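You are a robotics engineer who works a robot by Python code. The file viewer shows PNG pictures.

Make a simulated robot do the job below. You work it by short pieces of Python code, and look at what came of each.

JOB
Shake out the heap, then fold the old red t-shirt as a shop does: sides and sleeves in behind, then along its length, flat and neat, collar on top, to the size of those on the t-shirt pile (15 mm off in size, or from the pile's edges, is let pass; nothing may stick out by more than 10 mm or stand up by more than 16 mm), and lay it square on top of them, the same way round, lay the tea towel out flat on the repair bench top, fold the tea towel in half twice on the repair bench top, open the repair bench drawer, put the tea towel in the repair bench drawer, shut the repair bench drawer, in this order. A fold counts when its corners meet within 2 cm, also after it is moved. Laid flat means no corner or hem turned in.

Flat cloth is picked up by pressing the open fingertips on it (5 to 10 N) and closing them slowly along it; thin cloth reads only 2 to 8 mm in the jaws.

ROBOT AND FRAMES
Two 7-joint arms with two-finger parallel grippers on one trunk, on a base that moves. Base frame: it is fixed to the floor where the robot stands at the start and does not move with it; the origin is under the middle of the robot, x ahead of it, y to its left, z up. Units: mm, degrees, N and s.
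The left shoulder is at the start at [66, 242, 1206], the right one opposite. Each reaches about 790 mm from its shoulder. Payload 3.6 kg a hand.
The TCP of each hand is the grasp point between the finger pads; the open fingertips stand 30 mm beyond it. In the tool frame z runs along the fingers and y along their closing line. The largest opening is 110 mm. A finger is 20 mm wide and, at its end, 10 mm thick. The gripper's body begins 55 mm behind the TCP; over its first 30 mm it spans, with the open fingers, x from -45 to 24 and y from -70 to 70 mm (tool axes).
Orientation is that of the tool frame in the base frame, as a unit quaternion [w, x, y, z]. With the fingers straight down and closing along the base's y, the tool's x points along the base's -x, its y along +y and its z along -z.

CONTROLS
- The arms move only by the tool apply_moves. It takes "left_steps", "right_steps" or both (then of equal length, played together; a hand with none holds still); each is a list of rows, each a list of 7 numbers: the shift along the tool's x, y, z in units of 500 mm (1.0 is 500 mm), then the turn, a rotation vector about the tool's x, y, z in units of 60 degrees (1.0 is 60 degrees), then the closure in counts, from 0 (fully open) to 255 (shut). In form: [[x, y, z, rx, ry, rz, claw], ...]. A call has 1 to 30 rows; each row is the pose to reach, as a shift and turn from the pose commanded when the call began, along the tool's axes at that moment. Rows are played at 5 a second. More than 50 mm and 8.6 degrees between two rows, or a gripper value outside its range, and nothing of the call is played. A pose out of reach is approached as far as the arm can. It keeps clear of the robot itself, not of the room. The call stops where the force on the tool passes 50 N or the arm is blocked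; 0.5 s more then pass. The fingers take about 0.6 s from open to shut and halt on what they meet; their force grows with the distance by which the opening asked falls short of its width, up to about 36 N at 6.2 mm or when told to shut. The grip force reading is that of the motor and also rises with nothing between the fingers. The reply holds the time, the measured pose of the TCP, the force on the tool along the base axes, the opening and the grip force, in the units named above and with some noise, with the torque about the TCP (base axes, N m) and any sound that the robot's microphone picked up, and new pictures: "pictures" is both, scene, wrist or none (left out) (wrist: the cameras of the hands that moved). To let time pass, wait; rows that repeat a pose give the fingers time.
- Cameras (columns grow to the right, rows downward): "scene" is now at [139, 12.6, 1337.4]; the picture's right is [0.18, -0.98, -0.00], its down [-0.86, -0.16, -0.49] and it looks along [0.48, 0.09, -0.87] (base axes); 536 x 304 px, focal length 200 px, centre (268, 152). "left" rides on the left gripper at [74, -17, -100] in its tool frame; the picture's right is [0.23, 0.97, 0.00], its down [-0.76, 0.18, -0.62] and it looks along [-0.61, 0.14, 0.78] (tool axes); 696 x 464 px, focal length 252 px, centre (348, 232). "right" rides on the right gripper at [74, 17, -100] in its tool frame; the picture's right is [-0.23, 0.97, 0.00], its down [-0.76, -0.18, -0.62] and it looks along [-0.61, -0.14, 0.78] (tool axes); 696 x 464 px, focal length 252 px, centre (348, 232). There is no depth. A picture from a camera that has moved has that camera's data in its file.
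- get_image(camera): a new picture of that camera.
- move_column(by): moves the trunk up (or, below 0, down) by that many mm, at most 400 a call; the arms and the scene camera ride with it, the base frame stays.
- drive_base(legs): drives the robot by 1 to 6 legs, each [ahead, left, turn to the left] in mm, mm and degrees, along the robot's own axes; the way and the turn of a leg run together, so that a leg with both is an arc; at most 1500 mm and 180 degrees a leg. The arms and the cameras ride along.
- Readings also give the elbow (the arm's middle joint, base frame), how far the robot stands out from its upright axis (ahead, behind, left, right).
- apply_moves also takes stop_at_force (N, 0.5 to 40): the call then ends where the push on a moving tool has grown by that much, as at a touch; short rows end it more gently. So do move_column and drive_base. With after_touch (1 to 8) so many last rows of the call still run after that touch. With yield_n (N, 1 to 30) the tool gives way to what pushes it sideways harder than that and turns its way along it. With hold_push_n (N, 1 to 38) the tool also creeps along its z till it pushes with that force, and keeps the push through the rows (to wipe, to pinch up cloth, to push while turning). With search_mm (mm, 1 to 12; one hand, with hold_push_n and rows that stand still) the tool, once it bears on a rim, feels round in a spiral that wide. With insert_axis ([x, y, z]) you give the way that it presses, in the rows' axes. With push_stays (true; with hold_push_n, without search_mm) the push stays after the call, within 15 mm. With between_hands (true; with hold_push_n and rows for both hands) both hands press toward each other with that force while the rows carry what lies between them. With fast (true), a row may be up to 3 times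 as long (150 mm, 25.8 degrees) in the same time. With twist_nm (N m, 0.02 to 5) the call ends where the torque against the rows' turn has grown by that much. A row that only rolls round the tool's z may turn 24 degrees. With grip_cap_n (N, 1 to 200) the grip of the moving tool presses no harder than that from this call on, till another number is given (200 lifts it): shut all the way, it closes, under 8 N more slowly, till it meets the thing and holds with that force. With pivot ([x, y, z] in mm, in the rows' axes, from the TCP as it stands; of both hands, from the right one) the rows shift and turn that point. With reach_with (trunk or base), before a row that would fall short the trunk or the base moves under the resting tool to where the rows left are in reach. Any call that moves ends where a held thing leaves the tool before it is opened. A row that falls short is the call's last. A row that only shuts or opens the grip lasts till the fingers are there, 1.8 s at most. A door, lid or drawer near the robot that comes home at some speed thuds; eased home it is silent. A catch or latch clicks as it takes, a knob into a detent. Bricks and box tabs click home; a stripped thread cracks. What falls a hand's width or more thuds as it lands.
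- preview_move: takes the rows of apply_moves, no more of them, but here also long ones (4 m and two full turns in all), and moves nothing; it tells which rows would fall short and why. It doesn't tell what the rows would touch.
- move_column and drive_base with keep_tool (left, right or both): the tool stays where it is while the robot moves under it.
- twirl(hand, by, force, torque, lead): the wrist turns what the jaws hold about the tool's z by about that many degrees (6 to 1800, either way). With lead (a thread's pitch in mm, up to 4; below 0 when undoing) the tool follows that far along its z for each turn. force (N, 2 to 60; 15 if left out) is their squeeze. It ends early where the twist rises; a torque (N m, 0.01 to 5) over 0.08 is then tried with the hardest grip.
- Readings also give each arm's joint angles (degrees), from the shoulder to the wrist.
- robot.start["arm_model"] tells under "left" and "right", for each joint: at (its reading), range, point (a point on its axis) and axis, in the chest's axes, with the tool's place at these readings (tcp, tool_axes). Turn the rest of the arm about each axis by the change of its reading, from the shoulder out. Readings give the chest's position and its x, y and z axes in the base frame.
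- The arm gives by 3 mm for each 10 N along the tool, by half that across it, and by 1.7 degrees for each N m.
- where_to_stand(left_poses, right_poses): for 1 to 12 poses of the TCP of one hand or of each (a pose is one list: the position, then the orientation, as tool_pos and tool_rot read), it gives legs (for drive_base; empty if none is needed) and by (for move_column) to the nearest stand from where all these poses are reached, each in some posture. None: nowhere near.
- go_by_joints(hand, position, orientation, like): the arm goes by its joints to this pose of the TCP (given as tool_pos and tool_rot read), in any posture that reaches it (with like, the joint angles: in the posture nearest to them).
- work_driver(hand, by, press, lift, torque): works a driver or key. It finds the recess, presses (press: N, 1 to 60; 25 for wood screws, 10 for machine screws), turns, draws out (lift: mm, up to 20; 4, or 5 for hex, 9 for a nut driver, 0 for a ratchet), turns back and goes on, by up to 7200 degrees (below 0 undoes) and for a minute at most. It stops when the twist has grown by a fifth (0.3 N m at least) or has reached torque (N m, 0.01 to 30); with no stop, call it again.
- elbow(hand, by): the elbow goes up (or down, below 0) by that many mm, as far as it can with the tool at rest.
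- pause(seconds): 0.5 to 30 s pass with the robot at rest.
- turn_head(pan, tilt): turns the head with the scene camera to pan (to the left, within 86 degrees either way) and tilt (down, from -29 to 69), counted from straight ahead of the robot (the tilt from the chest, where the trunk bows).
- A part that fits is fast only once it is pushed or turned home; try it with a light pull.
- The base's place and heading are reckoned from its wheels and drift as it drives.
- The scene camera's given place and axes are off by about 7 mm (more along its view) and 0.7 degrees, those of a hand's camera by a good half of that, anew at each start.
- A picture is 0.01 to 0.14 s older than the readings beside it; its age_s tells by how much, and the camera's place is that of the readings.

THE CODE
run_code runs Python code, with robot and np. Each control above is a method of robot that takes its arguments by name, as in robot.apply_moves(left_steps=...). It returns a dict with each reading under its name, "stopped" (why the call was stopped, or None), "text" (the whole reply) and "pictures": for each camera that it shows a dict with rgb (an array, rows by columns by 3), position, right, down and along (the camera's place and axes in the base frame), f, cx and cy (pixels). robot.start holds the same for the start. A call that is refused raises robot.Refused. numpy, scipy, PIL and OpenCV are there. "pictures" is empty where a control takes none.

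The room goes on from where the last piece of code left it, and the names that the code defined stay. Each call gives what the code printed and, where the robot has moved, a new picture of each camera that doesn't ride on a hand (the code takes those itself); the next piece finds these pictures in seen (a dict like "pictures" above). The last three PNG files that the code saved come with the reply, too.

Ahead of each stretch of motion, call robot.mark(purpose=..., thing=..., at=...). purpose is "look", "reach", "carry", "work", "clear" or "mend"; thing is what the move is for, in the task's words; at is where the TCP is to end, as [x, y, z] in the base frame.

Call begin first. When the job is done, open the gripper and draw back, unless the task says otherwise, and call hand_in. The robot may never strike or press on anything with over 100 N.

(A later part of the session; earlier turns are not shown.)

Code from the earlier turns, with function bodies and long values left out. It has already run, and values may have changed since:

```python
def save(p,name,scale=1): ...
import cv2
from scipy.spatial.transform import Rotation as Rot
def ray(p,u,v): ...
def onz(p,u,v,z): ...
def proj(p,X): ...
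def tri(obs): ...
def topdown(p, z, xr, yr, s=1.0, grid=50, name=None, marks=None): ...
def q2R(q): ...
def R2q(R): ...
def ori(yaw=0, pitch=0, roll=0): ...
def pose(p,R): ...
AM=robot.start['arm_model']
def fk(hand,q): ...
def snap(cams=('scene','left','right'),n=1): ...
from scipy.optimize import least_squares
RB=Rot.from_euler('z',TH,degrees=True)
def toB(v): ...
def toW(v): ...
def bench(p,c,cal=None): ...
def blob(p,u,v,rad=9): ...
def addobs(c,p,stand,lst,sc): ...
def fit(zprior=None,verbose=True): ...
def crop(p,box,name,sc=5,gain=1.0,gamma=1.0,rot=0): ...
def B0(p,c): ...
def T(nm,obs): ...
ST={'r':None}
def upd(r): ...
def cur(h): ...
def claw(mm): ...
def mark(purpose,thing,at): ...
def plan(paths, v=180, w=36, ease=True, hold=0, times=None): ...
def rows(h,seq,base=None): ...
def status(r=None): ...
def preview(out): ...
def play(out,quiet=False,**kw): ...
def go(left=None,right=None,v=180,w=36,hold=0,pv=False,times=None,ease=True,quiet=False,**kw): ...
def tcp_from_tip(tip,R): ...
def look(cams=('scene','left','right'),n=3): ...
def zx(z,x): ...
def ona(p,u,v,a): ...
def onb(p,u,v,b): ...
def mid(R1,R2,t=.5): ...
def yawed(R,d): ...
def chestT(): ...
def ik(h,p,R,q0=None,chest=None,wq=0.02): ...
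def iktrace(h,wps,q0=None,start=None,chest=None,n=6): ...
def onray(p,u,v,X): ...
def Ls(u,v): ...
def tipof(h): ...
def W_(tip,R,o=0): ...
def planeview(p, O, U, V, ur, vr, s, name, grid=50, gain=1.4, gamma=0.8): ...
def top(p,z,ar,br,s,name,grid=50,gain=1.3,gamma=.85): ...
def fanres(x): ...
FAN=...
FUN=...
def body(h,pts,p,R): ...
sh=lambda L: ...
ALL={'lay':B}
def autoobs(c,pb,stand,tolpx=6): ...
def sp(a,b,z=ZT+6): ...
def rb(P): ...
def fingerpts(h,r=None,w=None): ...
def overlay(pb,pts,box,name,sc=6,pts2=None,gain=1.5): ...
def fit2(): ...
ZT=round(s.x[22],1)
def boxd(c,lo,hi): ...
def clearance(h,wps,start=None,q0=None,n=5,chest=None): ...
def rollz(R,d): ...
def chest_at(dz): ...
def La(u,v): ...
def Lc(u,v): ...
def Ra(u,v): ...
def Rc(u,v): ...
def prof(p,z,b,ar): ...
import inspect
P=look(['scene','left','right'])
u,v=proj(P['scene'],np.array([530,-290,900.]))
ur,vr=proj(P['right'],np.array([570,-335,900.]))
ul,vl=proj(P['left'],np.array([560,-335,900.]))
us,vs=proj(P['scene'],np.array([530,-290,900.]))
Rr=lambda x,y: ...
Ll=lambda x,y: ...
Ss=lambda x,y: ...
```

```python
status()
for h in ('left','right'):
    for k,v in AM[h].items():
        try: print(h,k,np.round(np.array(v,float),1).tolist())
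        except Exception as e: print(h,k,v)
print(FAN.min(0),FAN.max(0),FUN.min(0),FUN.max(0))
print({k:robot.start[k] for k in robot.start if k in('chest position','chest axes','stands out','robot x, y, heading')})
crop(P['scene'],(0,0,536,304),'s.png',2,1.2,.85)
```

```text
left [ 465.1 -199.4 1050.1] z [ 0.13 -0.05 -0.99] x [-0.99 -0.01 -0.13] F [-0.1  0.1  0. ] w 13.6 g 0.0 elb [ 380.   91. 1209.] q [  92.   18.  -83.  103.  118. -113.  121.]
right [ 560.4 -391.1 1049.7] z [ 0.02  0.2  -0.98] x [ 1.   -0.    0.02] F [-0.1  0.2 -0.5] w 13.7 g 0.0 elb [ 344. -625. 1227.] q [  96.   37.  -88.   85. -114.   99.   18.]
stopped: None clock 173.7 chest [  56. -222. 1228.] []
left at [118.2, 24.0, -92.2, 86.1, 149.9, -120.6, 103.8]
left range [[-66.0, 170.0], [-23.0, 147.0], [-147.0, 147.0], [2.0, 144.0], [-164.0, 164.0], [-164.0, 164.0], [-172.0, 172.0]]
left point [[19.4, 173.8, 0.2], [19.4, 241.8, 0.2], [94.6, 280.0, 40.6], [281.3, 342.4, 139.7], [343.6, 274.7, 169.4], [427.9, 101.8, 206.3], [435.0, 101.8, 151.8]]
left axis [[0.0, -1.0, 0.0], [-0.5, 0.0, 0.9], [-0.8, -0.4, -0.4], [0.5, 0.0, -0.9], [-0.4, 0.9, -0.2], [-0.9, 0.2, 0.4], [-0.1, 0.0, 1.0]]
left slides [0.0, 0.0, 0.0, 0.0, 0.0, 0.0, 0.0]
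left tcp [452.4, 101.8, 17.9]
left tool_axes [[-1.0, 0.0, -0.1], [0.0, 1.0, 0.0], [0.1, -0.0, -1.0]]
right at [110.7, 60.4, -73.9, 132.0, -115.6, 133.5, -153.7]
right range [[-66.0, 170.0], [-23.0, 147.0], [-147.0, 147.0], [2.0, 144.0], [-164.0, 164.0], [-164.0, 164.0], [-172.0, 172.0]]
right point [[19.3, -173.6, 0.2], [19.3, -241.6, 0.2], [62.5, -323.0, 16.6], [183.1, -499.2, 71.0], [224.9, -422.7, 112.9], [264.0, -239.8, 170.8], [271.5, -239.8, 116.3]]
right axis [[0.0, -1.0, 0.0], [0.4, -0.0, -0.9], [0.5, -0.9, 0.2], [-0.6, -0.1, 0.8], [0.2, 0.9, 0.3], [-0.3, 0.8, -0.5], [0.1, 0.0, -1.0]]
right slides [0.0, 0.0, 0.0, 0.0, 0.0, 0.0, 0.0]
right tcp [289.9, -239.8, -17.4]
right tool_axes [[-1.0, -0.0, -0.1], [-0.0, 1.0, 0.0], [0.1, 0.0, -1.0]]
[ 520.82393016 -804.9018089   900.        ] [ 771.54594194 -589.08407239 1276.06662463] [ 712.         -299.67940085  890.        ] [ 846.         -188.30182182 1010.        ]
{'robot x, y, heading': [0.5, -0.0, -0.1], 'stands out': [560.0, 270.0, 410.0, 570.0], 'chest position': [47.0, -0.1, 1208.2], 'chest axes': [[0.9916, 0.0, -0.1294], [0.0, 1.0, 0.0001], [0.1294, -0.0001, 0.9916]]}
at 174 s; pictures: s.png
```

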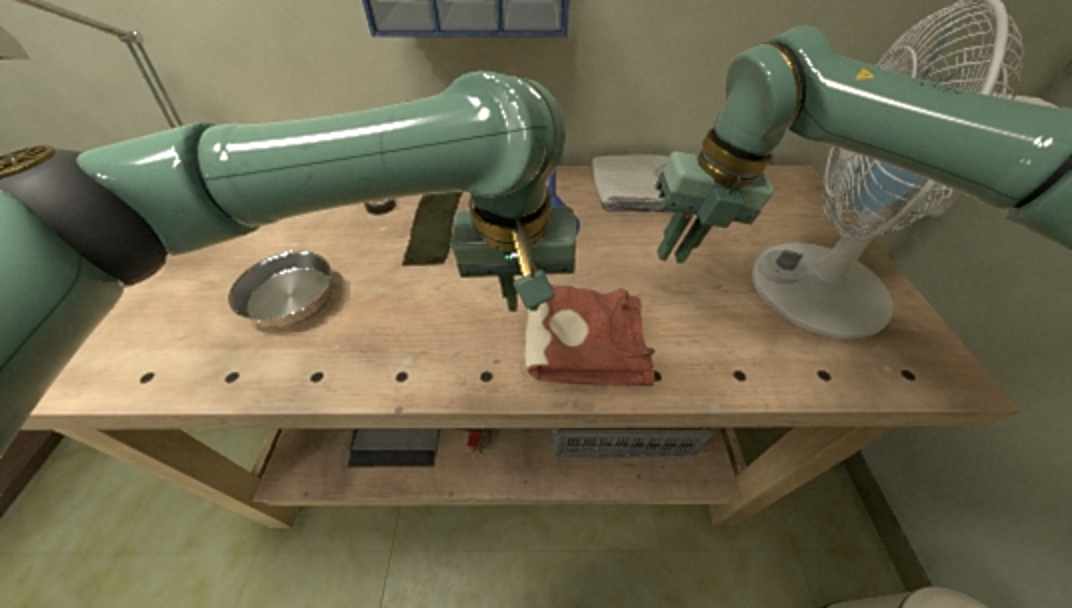

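```python
def chest_at(a,b,hd,z=1228):
    off=np.interp(z,[1080,1208,1228,1300],[75,47,40.7,18]); pit=np.interp(z,[1080,1208,1228,1300],[12,7.4,6.5,3])
    Rz=Rot.from_euler('z',hd,degrees=True)
    return np.array([a,b,z])+Rz.apply([off,0,0]),(Rz*Rot.from_euler('y',pit,degrees=True)).as_matrix()
def EG(h,pitch,yaw):
    # edge grasp: fingers pitched down by pitch, heading yaw (to the left +), camera outward
    z=Rot.from_euler('z',yaw,degrees=True).apply([np.cos(np.radians(pitch)),0,-np.sin(np.radians(pitch))])
    x=Rot.from_euler('z',yaw,degrees=True).apply([0,1 if h=='left' else -1,0])
    return zx(z,x)
def clr(h,p,R,q,ch):
    q,e,pts=ik(h,p,R,q,ch); bd=body(h,pts,np.array(p,float),R)
    f=min(np.linalg.norm(FAN-c,axis=1).min()-r_ for c,r_ in bd); u=min(np.linalg.norm(FUN-c,axis=1).min()-r_ for c,r_ in bd)
    be=min(boxd(c,[400,-850,842],[1005,620,ZT])-r_ for c,r_ in bd[:-1])
    ot=min(min(boxd(c,[865,-265,1175],[1020,55,1290]),boxd(c,[1015,-1500,0],[1100,1500,2500]))-r_ for c,r_ in bd)
    return q,e,pts,np.round([f,u,be,ot]),bd
def pairclr(b1,b2): return min(np.linalg.norm(c1-c2)-r1-r2 for c1,r1 in b1 for c2,r2 in b2)
qL0=np.array([92,18,-83,103,118,-113,31.]); qR0=np.array([96,37,-88,85,-114,99,-72.])
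for h,q0,p,R in(('left',qL0,[500,-212,930],zx([0,-.25,-1],[0,1,0])),('right',qR0,[570,-350,930],zx([0,.3,-1],[0,-1,0])),('right',np.r_[qR0[:6],108],[570,-350,930],zx([0,.3,-1],[0,-1,0]))):
    q,e,pts,m,bd=clr(h,p,R,q0,chestT()); print(h,q.round(),round(e,1),pts[3].round(),m)
def wp(p,R): return list(toW(np.array(p,float)))+list(np.roll((RB*R).as_quat(),1))
for pit in (35,45):
    r=robot.where_to_stand(left_poses=[wp([855,-370,935],EG('left',pit,-25)),wp([940,-370,1040],EG('left',pit,-25))],right_poses=[wp([855,-480,935],EG('right',pit,0)),wp([940,-480,1040],EG('right',pit,0))])
    print(r['text'] if isinstance(r,dict) else r)
```

```text
left [ 74.  18. -79.  87. 103. -95.   5.] 0.0 [ 360.   87. 1113.] [364. 171.  91. 315.]
right [  62.   23.  -51.   75. -150.  111.   93.] 0.0 [ 330. -562. 1072.] [ 94. 149.  89. 265.]
right [  81.   30.  -86.   75. -114.   84.  109.] 0.0 [ 353. -591. 1153.] [ 70. 149.  89. 265.]
legs: [[150.0, -150.0, 0.0]]
by: -100.0
legs: None
by: None
at 174 s; pictures: scene
```

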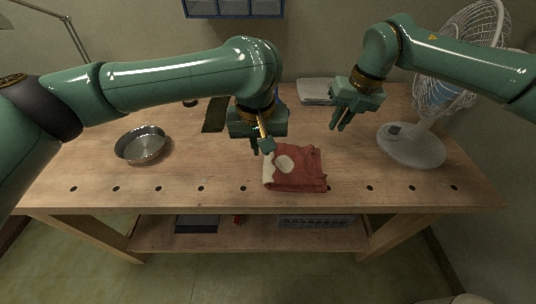

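```python
import itertools,time
t0=time.time()
poses=[(858,938),(930,1030)]
res=[]
for (ba,bb,hd,cz) in [(170,-230,0,1228),(170,-280,0,1228),(170,-330,0,1228),(170,-230,0,1130),(170,-280,0,1130),(170,-330,0,1130),(160,-220,-15,1130),(160,-220,-15,1228),(160,-280,-10,1130)]:
    ch=chest_at(ba,bb,hd,cz)
    for pit,yl,yr in[(35,-25,0),(35,-30,-10),(25,-25,0)]:
        s=''
        qL=np.array([74,18,-79,87,103,-95,5.]);qR=np.array([81,30,-86,75,-114,84,109.])
        for a,z in poses:
            qL,eL,pL,mL,bL=clr('left',[a,-372,z],EG('left',pit,yl),qL,ch)
            qR,eR,pR,mR,bR=clr('right',[a,-478,z],EG('right',pit,yr),qR,ch)
            s+=f' | L e{eL:.0f} j2 {qL[1]:.0f} j4 {qL[3]:.0f} fun {mL[1]:.0f} be {mL[2]:.0f}; R e{eR:.0f} j4 {qR[3]:.0f} j5 {qR[4]:.0f} fan {mR[0]:.0f} be {mR[2]:.0f} pair {pairclr(bL,bR):.0f}'
        print((ba,bb,hd,cz),(pit,yl,yr),s)
print(time.time()-t0)
```

```text
(170, -230, 0, 1228) (35, -25, 0)  | L e6 j2 -23 j4 17 fun -16 be 26; R e5 j4 76 j5 -164 fan -48 be 26 pair 23 | L e42 j2 -23 j4 12 fun 55 be 118; R e0 j4 59 j5 -136 fan -18 be 118 pair 23
(170, -230, 0, 1228) (35, -30, -10)  | L e5 j2 -23 j4 15 fun -8 be 26; R e8 j4 75 j5 -164 fan -36 be 26 pair 26 | L e42 j2 -23 j4 11 fun 52 be 118; R e0 j4 58 j5 -146 fan -12 be 118 pair 26
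(170, -230, 0, 1228) (25, -25, 0)  | L e0 j2 -23 j4 18 fun -19 be 11; R e33 j4 75 j5 -164 fan -28 be 11 pair 29 | L e33 j2 -23 j4 12 fun 47 be 103; R e1 j4 63 j5 -164 fan -27 be 103 pair 29
(170, -280, 0, 1228) (35, -25, 0)  | L e0 j2 -8 j4 40 fun -16 be 26; R e6 j4 76 j5 -164 fan -44 be 26 pair 23 | L e21 j2 -20 j4 11 fun 55 be 118; R e0 j4 58 j5 -140 fan -39 be 118 pair 23
(170, -280, 0, 1228) (35, -30, -10)  | L e0 j2 -7 j4 40 fun -8 be 26; R e8 j4 73 j5 -164 fan -49 be 26 pair 26 | L e21 j2 -19 j4 11 fun 52 be 118; R e0 j4 56 j5 -148 fan -32 be 118 pair 26
(170, -280, 0, 1228) (25, -25, 0)  | L e0 j2 -6 j4 44 fun -19 be 11; R e35 j4 74 j5 -164 fan -46 be 11 pair 29 | L e11 j2 -20 j4 11 fun 49 be 103; R e2 j4 63 j5 -164 fan -44 be 103 pair 29
(170, -330, 0, 1228) (35, -25, 0)  | L e0 j2 3 j4 53 fun -16 be 26; R e6 j4 73 j5 -164 fan -38 be 26 pair 23 | L e3 j2 -16 j4 12 fun 55 be 118; R e0 j4 55 j5 -143 fan -48 be 118 pair 23
(170, -330, 0, 1228) (35, -30, -10)  | L e0 j2 4 j4 53 fun -8 be 26; R e7 j4 70 j5 -164 fan -50 be 26 pair 26 | L e4 j2 -15 j4 11 fun 52 be 118; R e0 j4 51 j5 -149 fan -47 be 118 pair 26
(170, -330, 0, 1228) (25, -25, 0)  | L e0 j2 5 j4 56 fun -19 be 11; R e34 j4 71 j5 -164 fan -41 be 11 pair 29 | L e0 j2 -6 j4 30 fun 49 be 103; R e2 j4 60 j5 -164 fan -48 be 103 pair 29
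(170, -230, 0, 1130) (35, -25, 0)  | L e0 j2 -10 j4 50 fun -16 be 26; R e0 j4 93 j5 -164 fan -39 be 26 pair 23 | L e18 j2 -23 j4 16 fun 55 be 118; R e0 j4 71 j5 -146 fan -48 be 118 pair 23
(170, -230, 0, 1130) (35, -30, -10)  | L e0 j2 -8 j4 51 fun -8 be 26; R e0 j4 92 j5 -164 fan -39 be 26 pair 26 | L e17 j2 -23 j4 13 fun 52 be 118; R e0 j4 70 j5 -144 fan -49 be 118 pair 26
(170, -230, 0, 1130) (25, -25, 0)  | L e0 j2 -7 j4 56 fun -19 be 11; R e22 j4 93 j5 -164 fan -43 be 11 pair 29 | L e4 j2 -23 j4 16 fun 49 be 103; R e0 j4 77 j5 -153 fan -44 be 103 pair 29
(170, -280, 0, 1130) (35, -25, 0)  | L e0 j2 1 j4 63 fun -16 be 26; R e0 j4 92 j5 -164 fan -48 be 26 pair 23 | L e0 j2 -16 j4 24 fun 55 be 118; R e0 j4 71 j5 -144 fan -47 be 118 pair 23
(170, -280, 0, 1130) (35, -30, -10)  | L e0 j2 2 j4 63 fun -8 be 26; R e0 j4 91 j5 -164 fan -42 be 26 pair 26 | L e0 j2 -15 j4 23 fun 52 be 118; R e0 j4 69 j5 -146 fan -46 be 118 pair 26
(170, -280, 0, 1130) (25, -25, 0)  | L e0 j2 3 j4 68 fun -19 be 11; R e23 j4 92 j5 -164 fan -39 be 11 pair 29 | L e0 j2 -7 j4 41 fun 49 be 103; R e0 j4 77 j5 -155 fan -42 be 103 pair 29
(170, -330, 0, 1130) (35, -25, 0)  | L e0 j2 10 j4 72 fun -16 be 26; R e0 j4 90 j5 -164 fan -36 be 26 pair 23 | L e0 j2 -2 j4 44 fun 55 be 118; R e0 j4 68 j5 -144 fan -43 be 118 pair 23
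(170, -330, 0, 1130) (35, -30, -10)  | L e0 j2 11 j4 72 fun -8 be 26; R e0 j4 87 j5 -164 fan -35 be 26 pair 26 | L e0 j2 -1 j4 43 fun 52 be 118; R e0 j4 65 j5 -147 fan -40 be 118 pair 26
(170, -330, 0, 1130) (25, -25, 0)  | L e0 j2 12 j4 76 fun -19 be 11; R e23 j4 90 j5 -164 fan -46 be 11 pair 29 | L e0 j2 3 j4 54 fun 49 be 103; R e0 j4 74 j5 -156 fan -40 be 103 pair 29
(160, -220, -15, 1130) (35, -25, 0)  | L e0 j2 14 j4 73 fun -16 be 26; R e0 j4 68 j5 -158 fan -8 be 26 pair 23 | L e0 j2 6 j4 49 fun 55 be 118; R e0 j4 28 j5 -138 fan 35 be 118 pair 23
(160, -220, -15, 1130) (35, -30, -10)  | L e0 j2 16 j4 74 fun -8 be 26; R e0 j4 67 j5 -164 fan -2 be 26 pair 26 | L e0 j2 8 j4 49 fun 52 be 118; R e0 j4 23 j5 -145 fan 58 be 118 pair 26
(160, -220, -15, 1130) (25, -25, 0)  | L e0 j2 16 j4 77 fun -19 be 11; R e5 j4 71 j5 -164 fan -22 be 11 pair 29 | L e0 j2 11 j4 58 fun 49 be 103; R e0 j4 43 j5 -129 fan 6 be 103 pair 29
(160, -220, -15, 1228) (35, -25, 0)  | L e0 j2 7 j4 54 fun -16 be 26; R e0 j4 46 j5 -156 fan 19 be 26 pair 23 | L e0 j2 -4 j4 24 fun 55 be 118; R e20 j4 11 j5 -132 fan 71 be 118 pair 23
(160, -220, -15, 1228) (35, -30, -10)  | L e0 j2 9 j4 55 fun -8 be 26; R e0 j4 44 j5 -164 fan 32 be 26 pair 26 | L e0 j2 -2 j4 25 fun 52 be 118; R e22 j4 11 j5 -145 fan 86 be 118 pair 26
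(160, -220, -15, 1228) (25, -25, 0)  | L e0 j2 8 j4 57 fun -19 be 11; R e12 j4 46 j5 -164 fan 11 be 11 pair 29 | L e0 j2 2 j4 37 fun 49 be 103; R e10 j4 11 j5 -123 fan 69 be 103 pair 29
(160, -280, -10, 1130) (35, -25, 0)  | L e0 j2 17 j4 77 fun -16 be 26; R e0 j4 75 j5 -164 fan -38 be 26 pair 23 | L e0 j2 8 j4 53 fun 55 be 118; R e0 j4 45 j5 -146 fan -30 be 118 pair 23
(160, -280, -10, 1130) (35, -30, -10)  | L e0 j2 18 j4 77 fun -8 be 26; R e0 j4 73 j5 -164 fan -41 be 26 pair 26 | L e0 j2 9 j4 53 fun 52 be 118; R e0 j4 41 j5 -147 fan -18 be 118 pair 26
(160, -280, -10, 1130) (25, -25, 0)  | L e0 j2 19 j4 81 fun -19 be 11; R e11 j4 77 j5 -164 fan -40 be 11 pair 29 | L e0 j2 12 j4 61 fun 49 be 103; R e0 j4 54 j5 -142 fan -40 be 103 pair 29
4.806712627410889
at 174 s; pictures: none, as the robot has not moved
```

```python
crop(P['right'],(0,0,696,464),'r.png',1.6,1.3,.8); crop(P['left'],(0,0,696,464),'l.png',1.6,1.3,.8)
print(list(ALL.keys()))
r=go(right=[([560,-391,1040],None,None)],pv=True); print(r['text'])
```

```text
['lay', 'lay2', 'f1', 'f1b', 'n0', 'n1', 'n2', 'n3', 'n4', 'n5', 'n6', 'n7', 'n8', 'g0', 'g1', 'g2', 'g3', 'g4', 'g5']
rows 1
PREVIEW every row is in reach
every row is in reach
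at 174 s; pictures: scene, r.png, l.png
```

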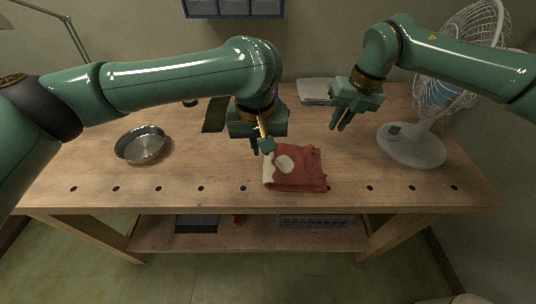

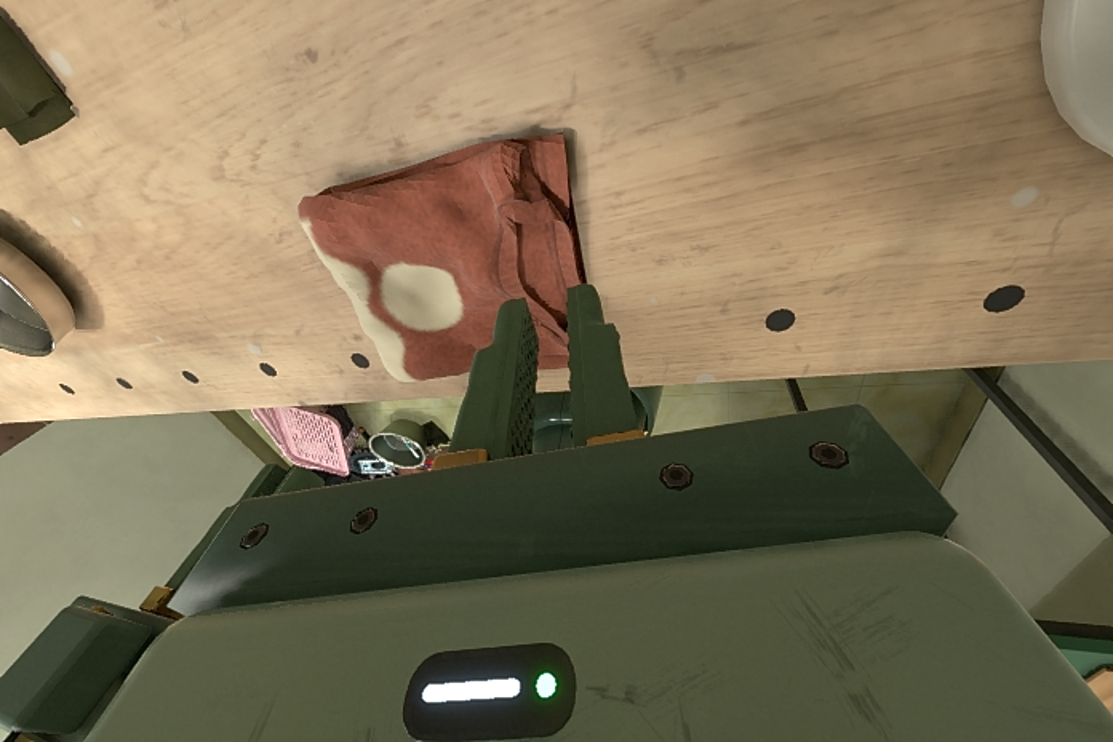

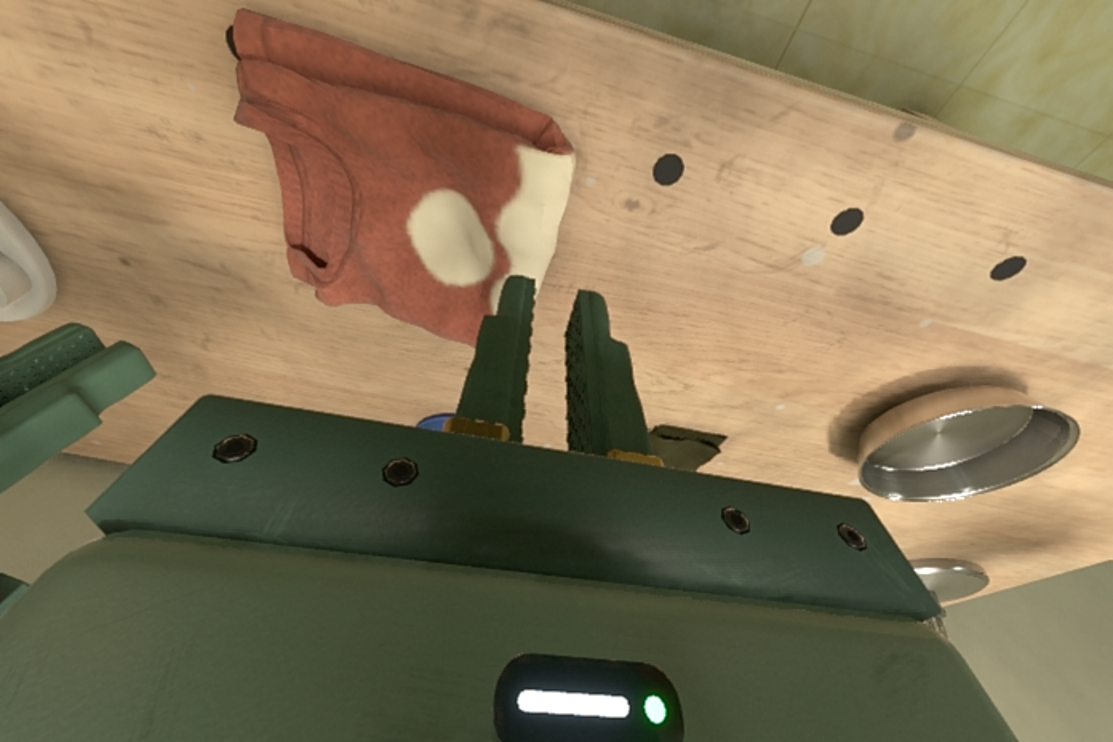

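```python
def rect(p,z,ar,br,s):
    H=int((ar[1]-ar[0])*s);W=int((br[1]-br[0])*s)
    A=ar[1]-(np.arange(H)+.5)/s; B=br[1]-(np.arange(W)+.5)/s
    X=np.stack([np.repeat(A[:,None],W,1),np.repeat(B[None,:],H,0),np.full((H,W),float(z))],-1)
    uv=proj(p,X).astype(np.float32); uv[((X-p['position'])@p['along'])<1]=-100
    return cv2.remap(p['rgb'],uv[...,0]-.5,uv[...,1]-.5,cv2.INTER_CUBIC)
ims=[top(P[c],ZT,(380,760),(-560,60),1.7,c[0]+'.png',grid=50,gain=1.25,gamma=1.2) for c in('left','right','scene')]
```

```text
at 174 s; pictures: l.png, r.png, s.png
```

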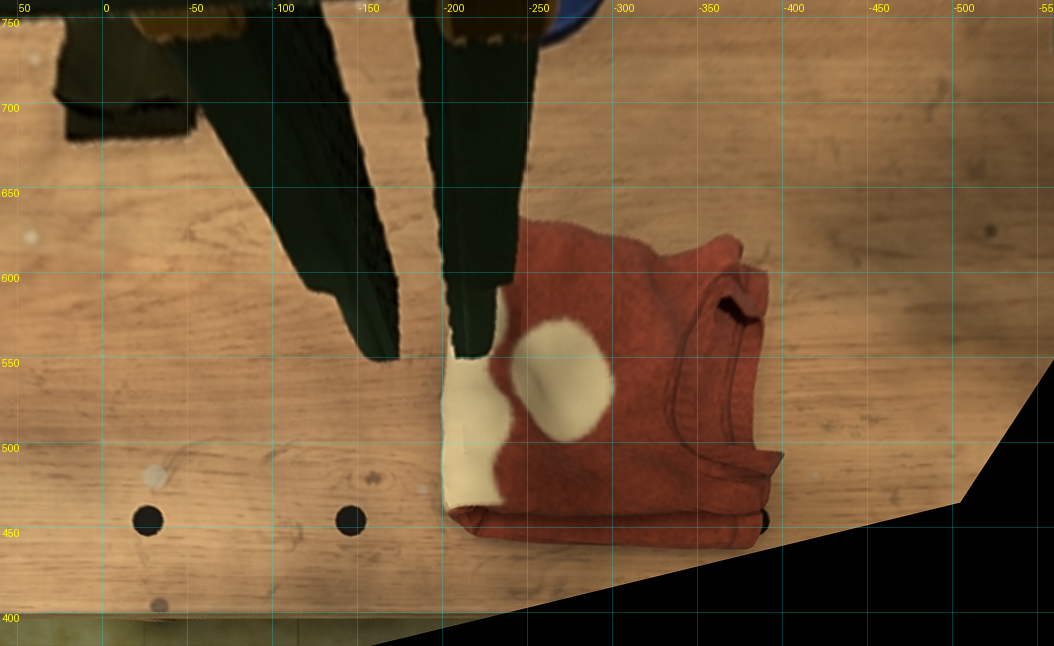

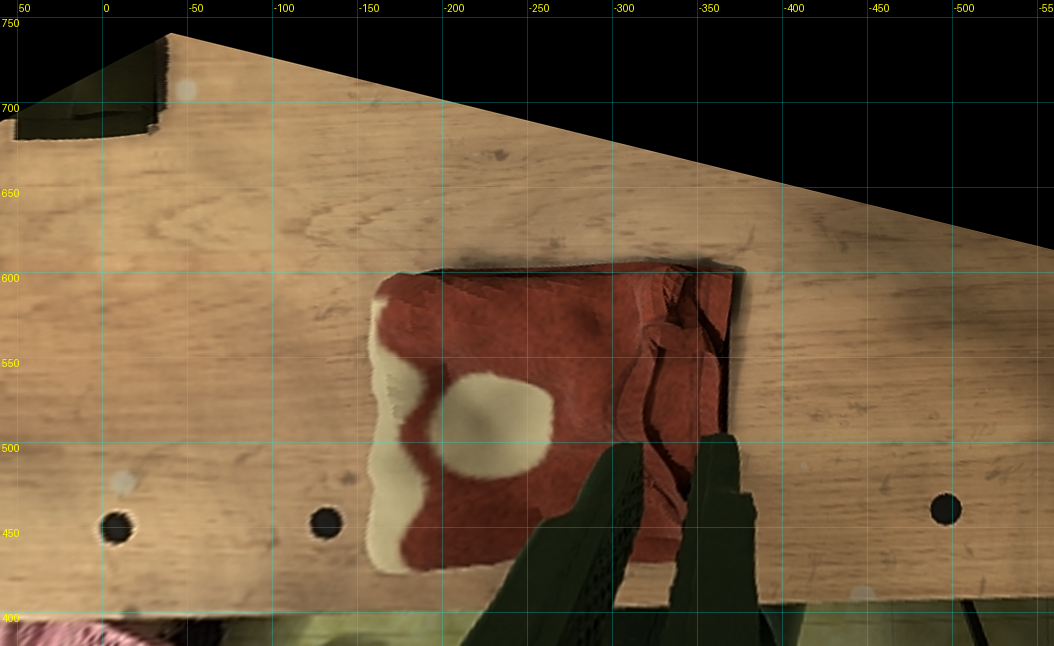

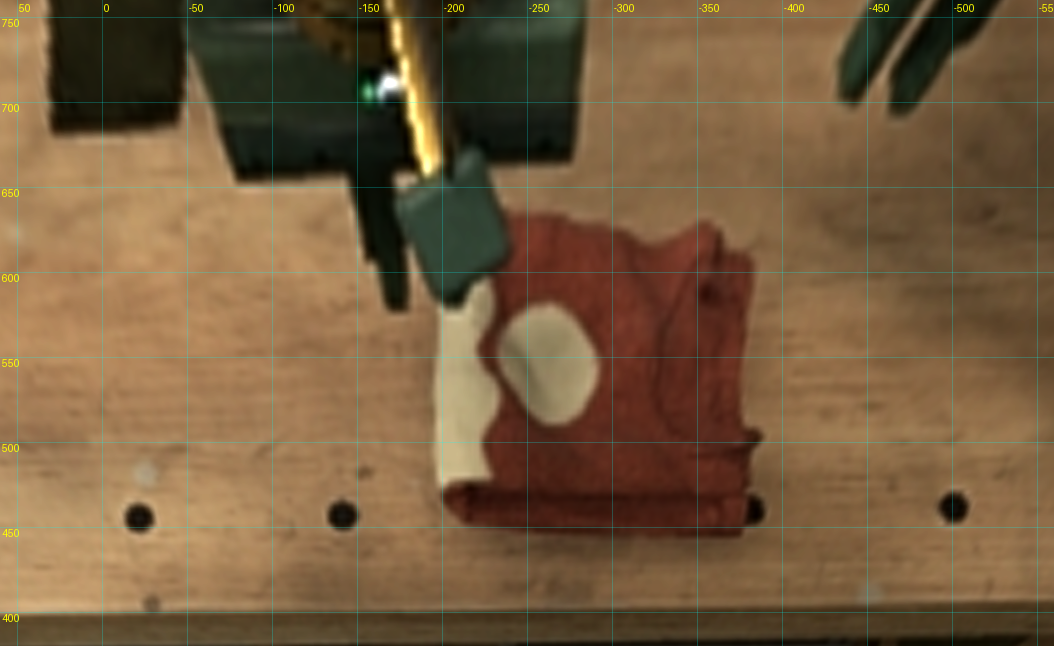

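```python
def swivel(h,p,R,ch,seeds,n=14):
    c,M=ch; pc=M.T@(np.array(p,float)-c); Rc=M.T@R.as_matrix(); rg=np.array(AM[h]['range']); out=[]
    for q0 in seeds:
        q=np.array(q0,float)
        for j1 in np.linspace(20,150,n):
            def f(x):
                t,Rm,_=fk(h,np.r_[j1,x]); return np.r_[t-pc,3*Rot.from_matrix(Rm@Rc.T).as_rotvec(degrees=True)]
            s_=least_squares(f,np.clip(np.array(q0[1:],float),rg[1:,0]+1,rg[1:,1]-1),bounds=(rg[1:,0],rg[1:,1]))
            if np.linalg.norm(s_.fun)<1:
                q=np.r_[j1,s_.x]; pts=fk(h,q)[2]@M.T+c; bd=body(h,pts,np.array(p,float),R)
                out.append((q,pts,min(np.linalg.norm(FAN-c_,axis=1).min()-r_ for c_,r_ in bd),min(np.linalg.norm(FUN-c_,axis=1).min()-r_ for c_,r_ in bd),min(boxd(c_,[400,-850,842],[1005,620,ZT])-r_ for c_,r_ in bd[:16])))
    return out
for st in[(150,-200,-20,1160),(150,-170,-25,1160),(130,-220,-20,1130)]:
    ch=chest_at(*st); print('==',st)
    for a,z in[(858,938),(930,1030)]:
        for o in swivel('right',[a,-490,z],EG('right',35,5),ch,[[80,30,-86,70,-150,60,110]]): print(' R',a,o[0].round(),o[1][3].round(),np.round(o[2:]))
        q,e,pts,m,bd=clr('left',[a,-395,z],EG('left',35,-12),qL0,ch); print(' L',a,q.round(),round(e),pts[3].round(),m)
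```

```text
== (150, -200, -20, 1160)
 R 858 [  70.   -2.  -38.   45. -164.   51.   80.] [ 414. -526. 1026.] [ 42. 155.  88.]
 R 858 [  80.    6.  -69.   45. -143.   41.   99.] [ 419. -559. 1064.] [ 19. 155. 114.]
 R 858 [  90.    7.  -96.   45. -125.   31.  114.] [ 427. -567. 1105.] [  9. 155. 114.]
 R 858 [ 100.    3. -124.   45. -105.   18.  127.] [ 436. -554. 1146.] [ 13. 155. 114.]
 L 858 [  94.    5. -104.   58.   54.  -68.   15.] 0 [ 598. -104. 1120.] [195.  16.  26. 129.]
 L 930 [ 101.   -5. -105.   27.   73.  -55.  -16.] 0 [ 576. -156. 1159.] [223.  72. 118.  57.]
== (150, -170, -25, 1160)
 R 858 [  80.  -12.  -30.   19. -153.   40.   64.] [ 417. -472. 1082.] [ 59. 155. 114.]
 R 858 [  90.   -8. -102.   19.  -83.   27.   75.] [ 420. -483. 1103.] [ 53. 155. 114.]
 L 858 [  94.    8. -104.   59.   54.  -71.   18.] 0 [ 610.  -99. 1121.] [195.  16.  26. 129.]
 L 930 [ 101.   -0. -105.   31.   71.  -58.  -10.] 0 [ 592. -141. 1161.] [223.  72. 118.  57.]
== (130, -220, -20, 1130)
 R 858 [  80.   -2.  -53.   40. -154.   49.   89.] [ 417. -546. 1036.] [ 32. 155.  98.]
 R 858 [  90.    2.  -84.   40. -130.   38.  104.] [ 421. -565. 1074.] [ 14. 155. 114.]
 R 858 [ 100.    0. -114.   40. -105.   26.  115.] [ 427. -560. 1114.] [ 12. 155. 114.]
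 L 858 [  97.   10. -100.   63.   55.  -70.   11.] 0 [ 593. -102. 1102.] [195.  16.  26. 129.]
 L 930 [ 104.   -1. -102.   30.   75.  -56.  -19.] 0 [ 572. -159. 1144.] [223.  72. 118.  57.]
at 174 s; pictures: none, as the robot has not moved
```

```python
RLp=zx([0,-.25,-1],[0,1,0]); RRp=zx([0,.25,-1],[0,-1,0])
L=[W_([520,-214,940],RLp,80)]; Rw=[W_([590,-322,938],RRp,0)]
clearance('left',L); clearance('right',Rw)
r=go(left=L,right=Rw,pv=True); print(r['text'])
if 'every row is in reach' in r['text']:
    mark('reach','old red t-shirt',Rw[-1][0])
    r=go(left=L,right=Rw,w=40)
    P=look(); ALL['h0']=P
    top(P['left'],908,(400,680),(-440,-140),3,'l.png',grid=20)
    top(P['right'],908,(400,680),(-440,-140),3,'r.png',grid=20)
```

```text
left [ 520. -207.  969.] q [  70.   14.  -65.   84.  105. -111.    7.] err 0.0 elb [ 357.   73. 1101.] fan/funnel/bench/other [322. 184. 130. 192.]
right [ 590. -329.  967.] q [  81.   23.  -78.   69. -124.   97.  105.] err 0.0 elb [ 366. -559. 1155.] fan/funnel/bench/other [ 71. 136. 128. 225.]
rows 13
PREVIEW every row is in reach
every row is in reach
left [ 520.2 -206.1  968.7] z [-0.   -0.24 -0.97] x [-0.    0.97 -0.24] F [0.1 0.4 0.3] w 79.7 g 0.1 elb [ 356.   72. 1098.] q [  70.   14.  -64.   84.  105. -112.    8.]
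right [ 589.5 -329.   967.1] z [-0.    0.24 -0.97] x [-0.   -0.97 -0.24] F [-0.6  0.3  0. ] w 0.0 g 24.7 elb [ 366. -558. 1157.] q [  82.   23.  -79.   70. -124.   97.  105.]
stopped: None clock 176.5 chest [  56. -221. 1228.] []
at 176 s; pictures: scene, l.png, r.png
```

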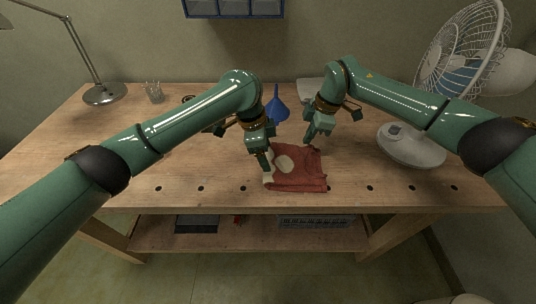

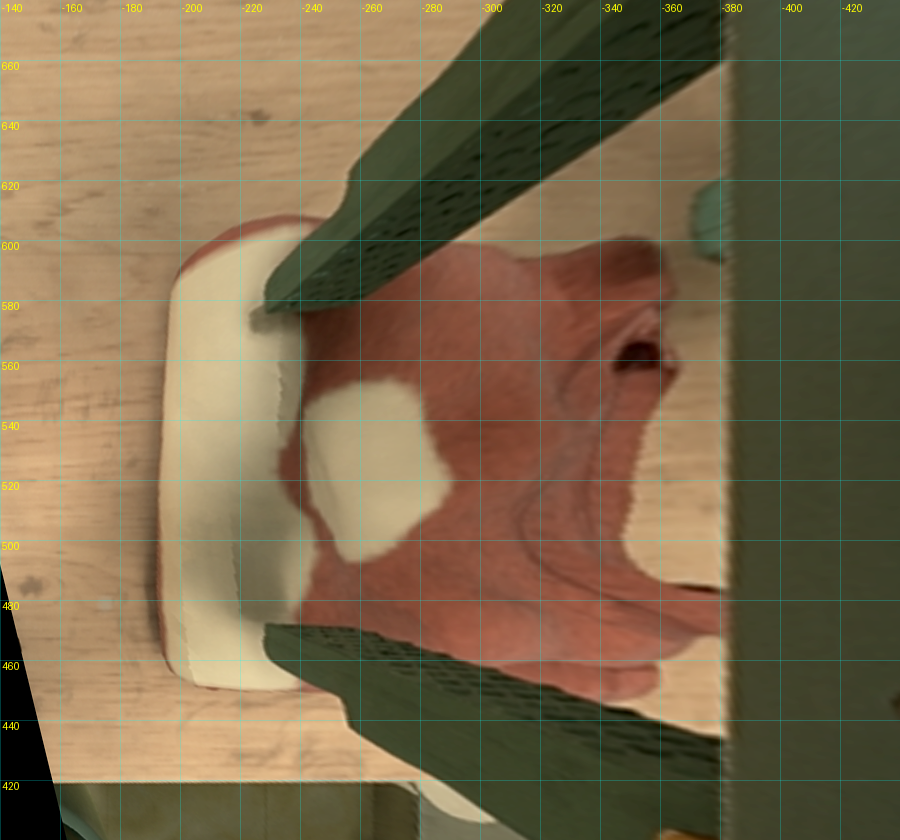

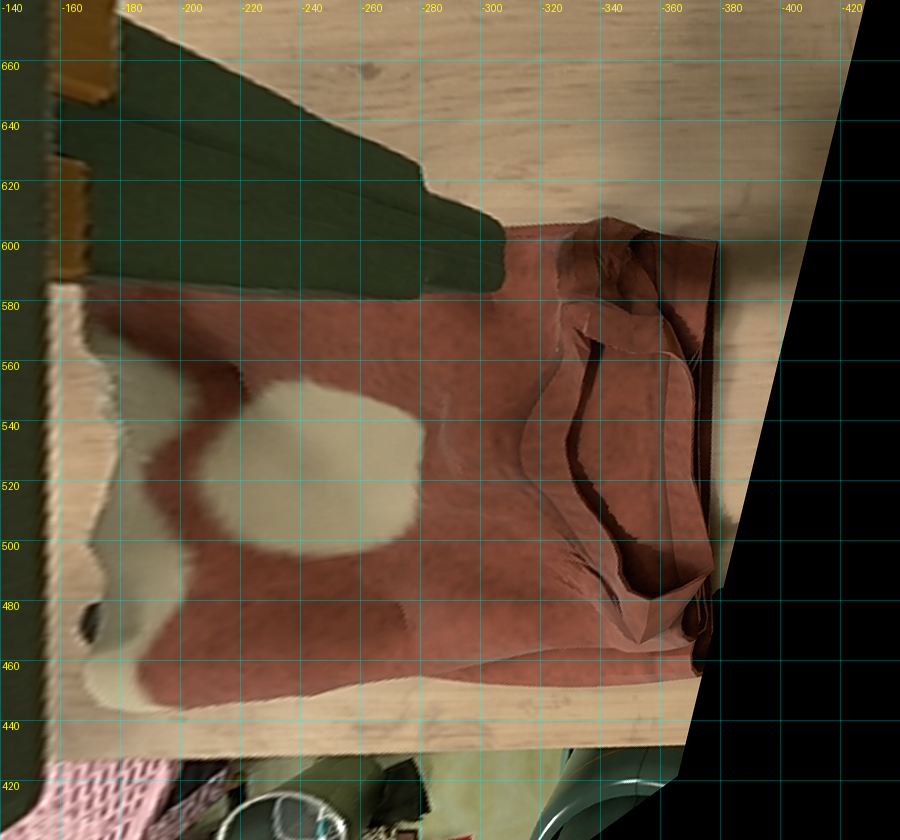

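```python
u,v=proj(P['right'],np.array([525,-335,908.])); crop(P['right'],(int(u-170),max(0,int(v-110)),int(u+170),int(v+90)),'r.png',3.4,1.5,.85)
u,v=proj(P['left'],np.array([525,-300,908.])); crop(P['left'],(int(u-130),int(v-110),int(u+130),int(v+50)),'l.png',4,1.5,.85)
print(P['right']['position'],P['left']['position'])
```

```text
[ 570.94617883 -425.50998948 1045.11018741] [ 504.69299918 -113.29633489 1047.11512699]
at 176 s; pictures: r.png, l.png
```

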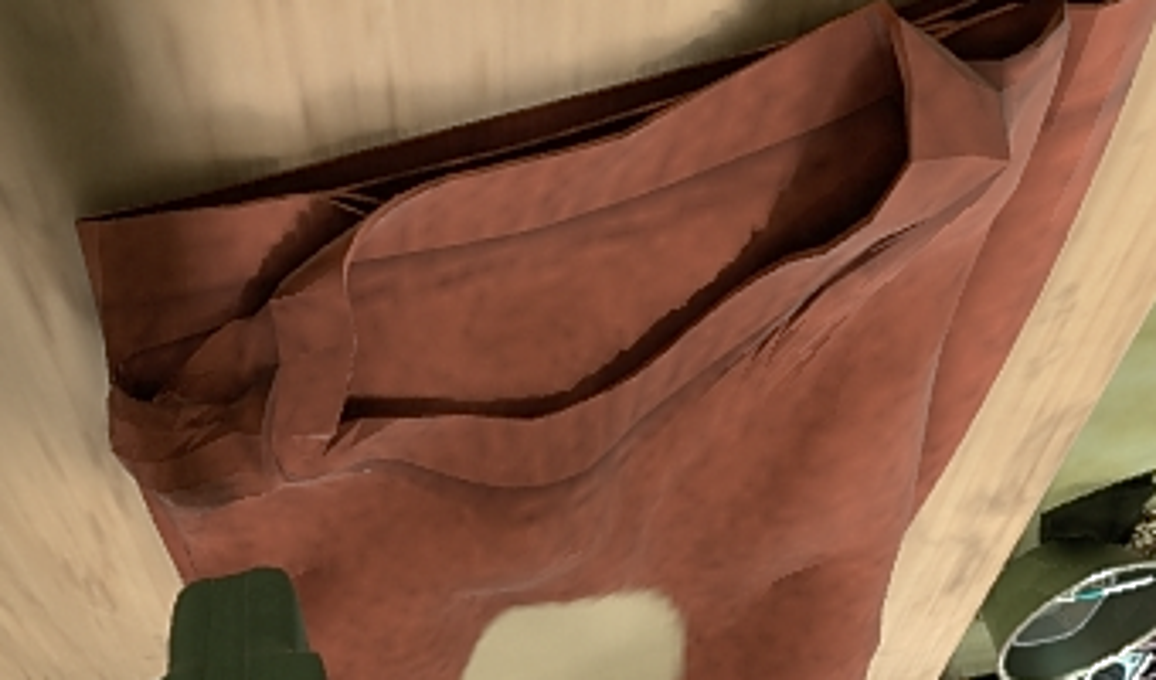

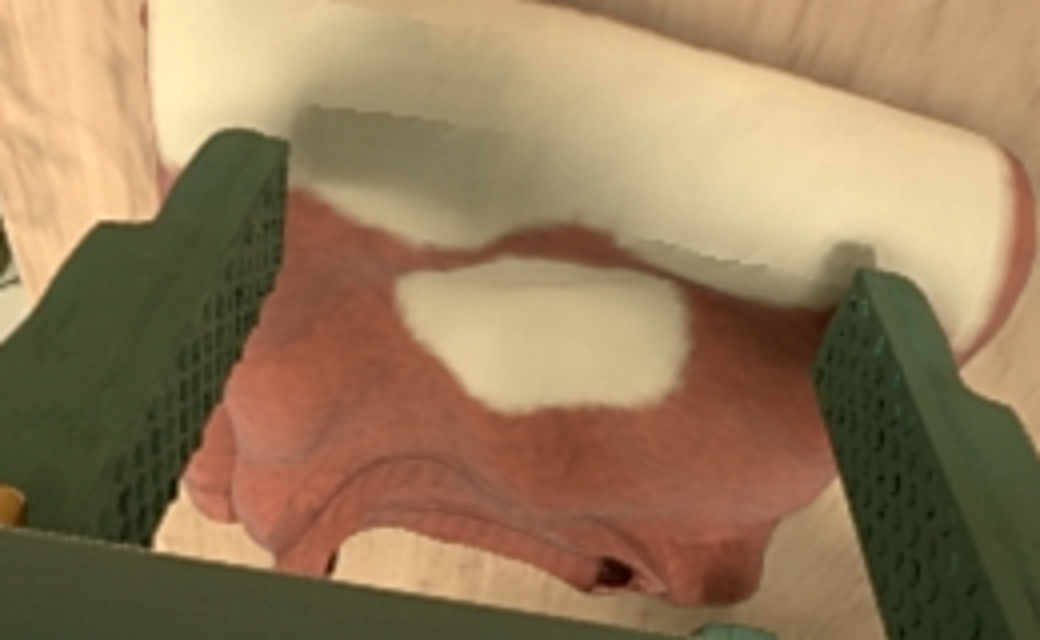

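```python
mark('work','old red t-shirt',tcp_from_tip([591,-316,901],RRp))
r=go(left=[W_([522,-214,900],RLp,80)],right=[W_([591,-316,901],RRp,0)],v=40,hold=2,stop_at_force=6)
print(tipof('left').round(1),tipof('right').round(1))
P=look(('left','right'))
top(P['left'],905,(400,680),(-440,-140),3,'l.png',grid=20)
top(P['right'],905,(400,680),(-440,-140),3,'r.png',grid=20)
```

```text
left [ 521.5 -207.3  929.5] z [ 0.   -0.24 -0.97] x [-0.    0.97 -0.24] F [-0.   0.4  0.5] w 79.7 g 0.2 elb [ 348.   67. 1078.] q [  66.   13.  -64.   81.   99. -108.    3.]
right [ 591.4 -323.7  930.2] z [-0.    0.25 -0.97] x [ 0.   -0.97 -0.25] F [-0.5  0.4  0.3] w 0.0 g 24.7 elb [ 364. -549. 1138.] q [  78.   21.  -79.   66. -124.   92.  105.]
stopped: None clock 178.7 chest [  56. -221. 1228.] []
[ 521.5 -214.6  900.4] [ 591.4 -316.2  901.1]
at 179 s; pictures: scene, l.png, r.png
```

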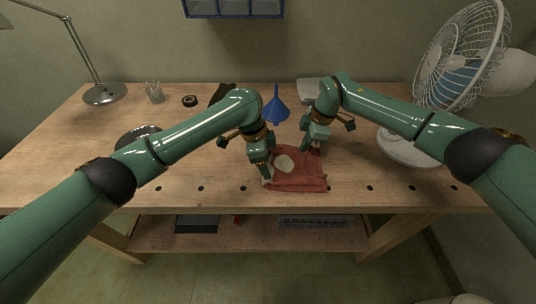

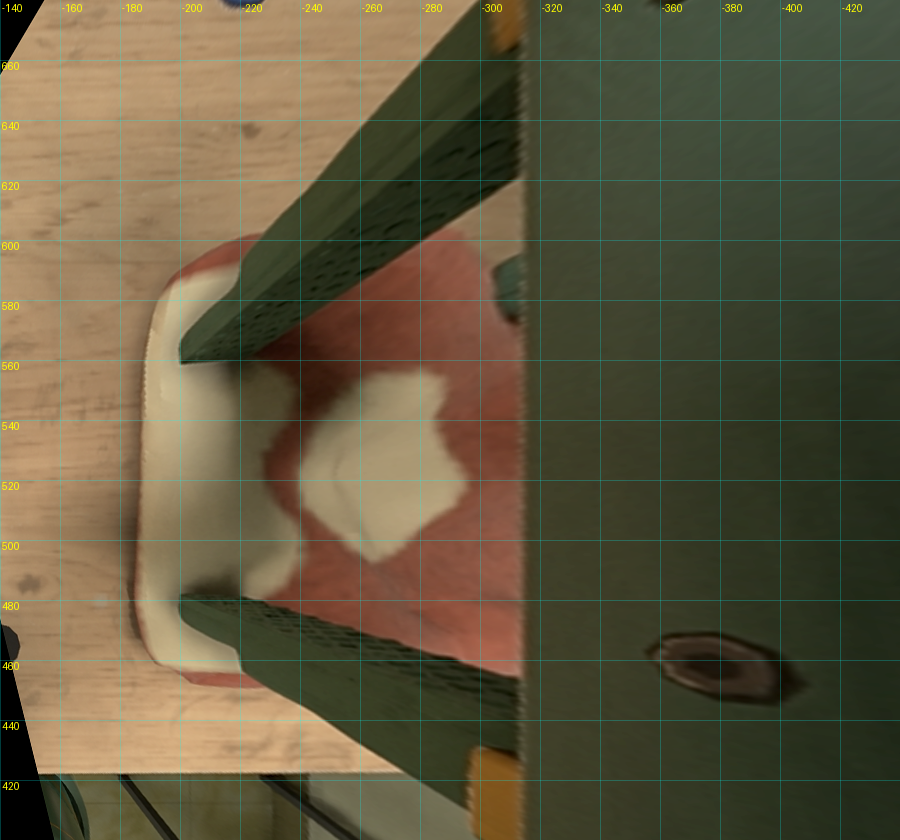

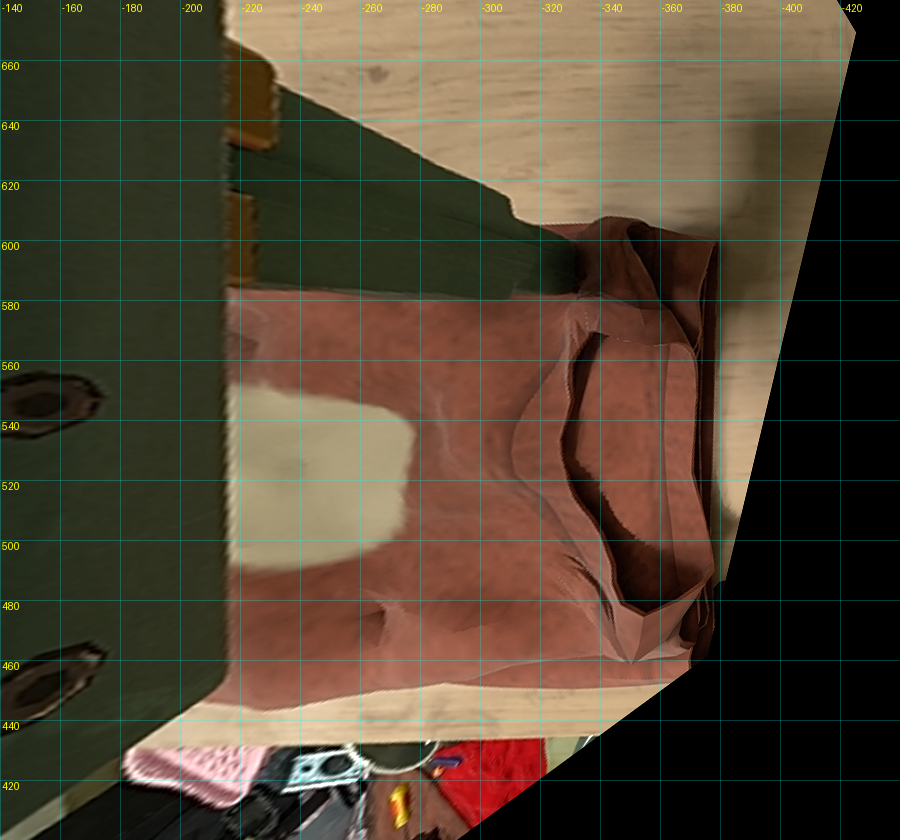

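```python
mark('work','old red t-shirt',tcp_from_tip([591,-352,900],RRp))
r=go(left=[W_([522,-214,893],RLp,80),W_([522,-214,893],RLp,80)],right=[W_([591,-322,900],RRp,0),W_([591,-350,900],RRp,0)],times=[.4,.9],stop_at_force=7)
print(tipof('left').round(1),tipof('right').round(1))
P=look()
top(P['scene'],905,(400,680),(-440,-140),3,'s.png',grid=20)
top(P['right'],905,(400,680),(-440,-140),3,'r.png',grid=20,gain=1.7)
```

```text
left [ 522.8 -206.1  922.6] z [-0.   -0.25 -0.97] x [ 0.    0.97 -0.25] F [0.1 0.4 1.8] w 79.7 g 0.0 elb [ 345.   67. 1074.] q [  65.   13.  -64.   80.   98. -106.    1.]
right [ 590.4 -357.4  929.4] z [ 0.    0.24 -0.97] x [ 0.   -0.97 -0.24] F [-0.4  0.7  0.2] w 0.0 g 24.7 elb [ 356. -572. 1139.] q [  78.   26.  -79.   68. -124.   93.  102.]
stopped: None clock 180.8 chest [  56. -221. 1228.] []
[ 522.7 -213.6  893.5] [ 590.4 -350.2  900.3]
at 181 s; pictures: scene, s.png, r.png
```

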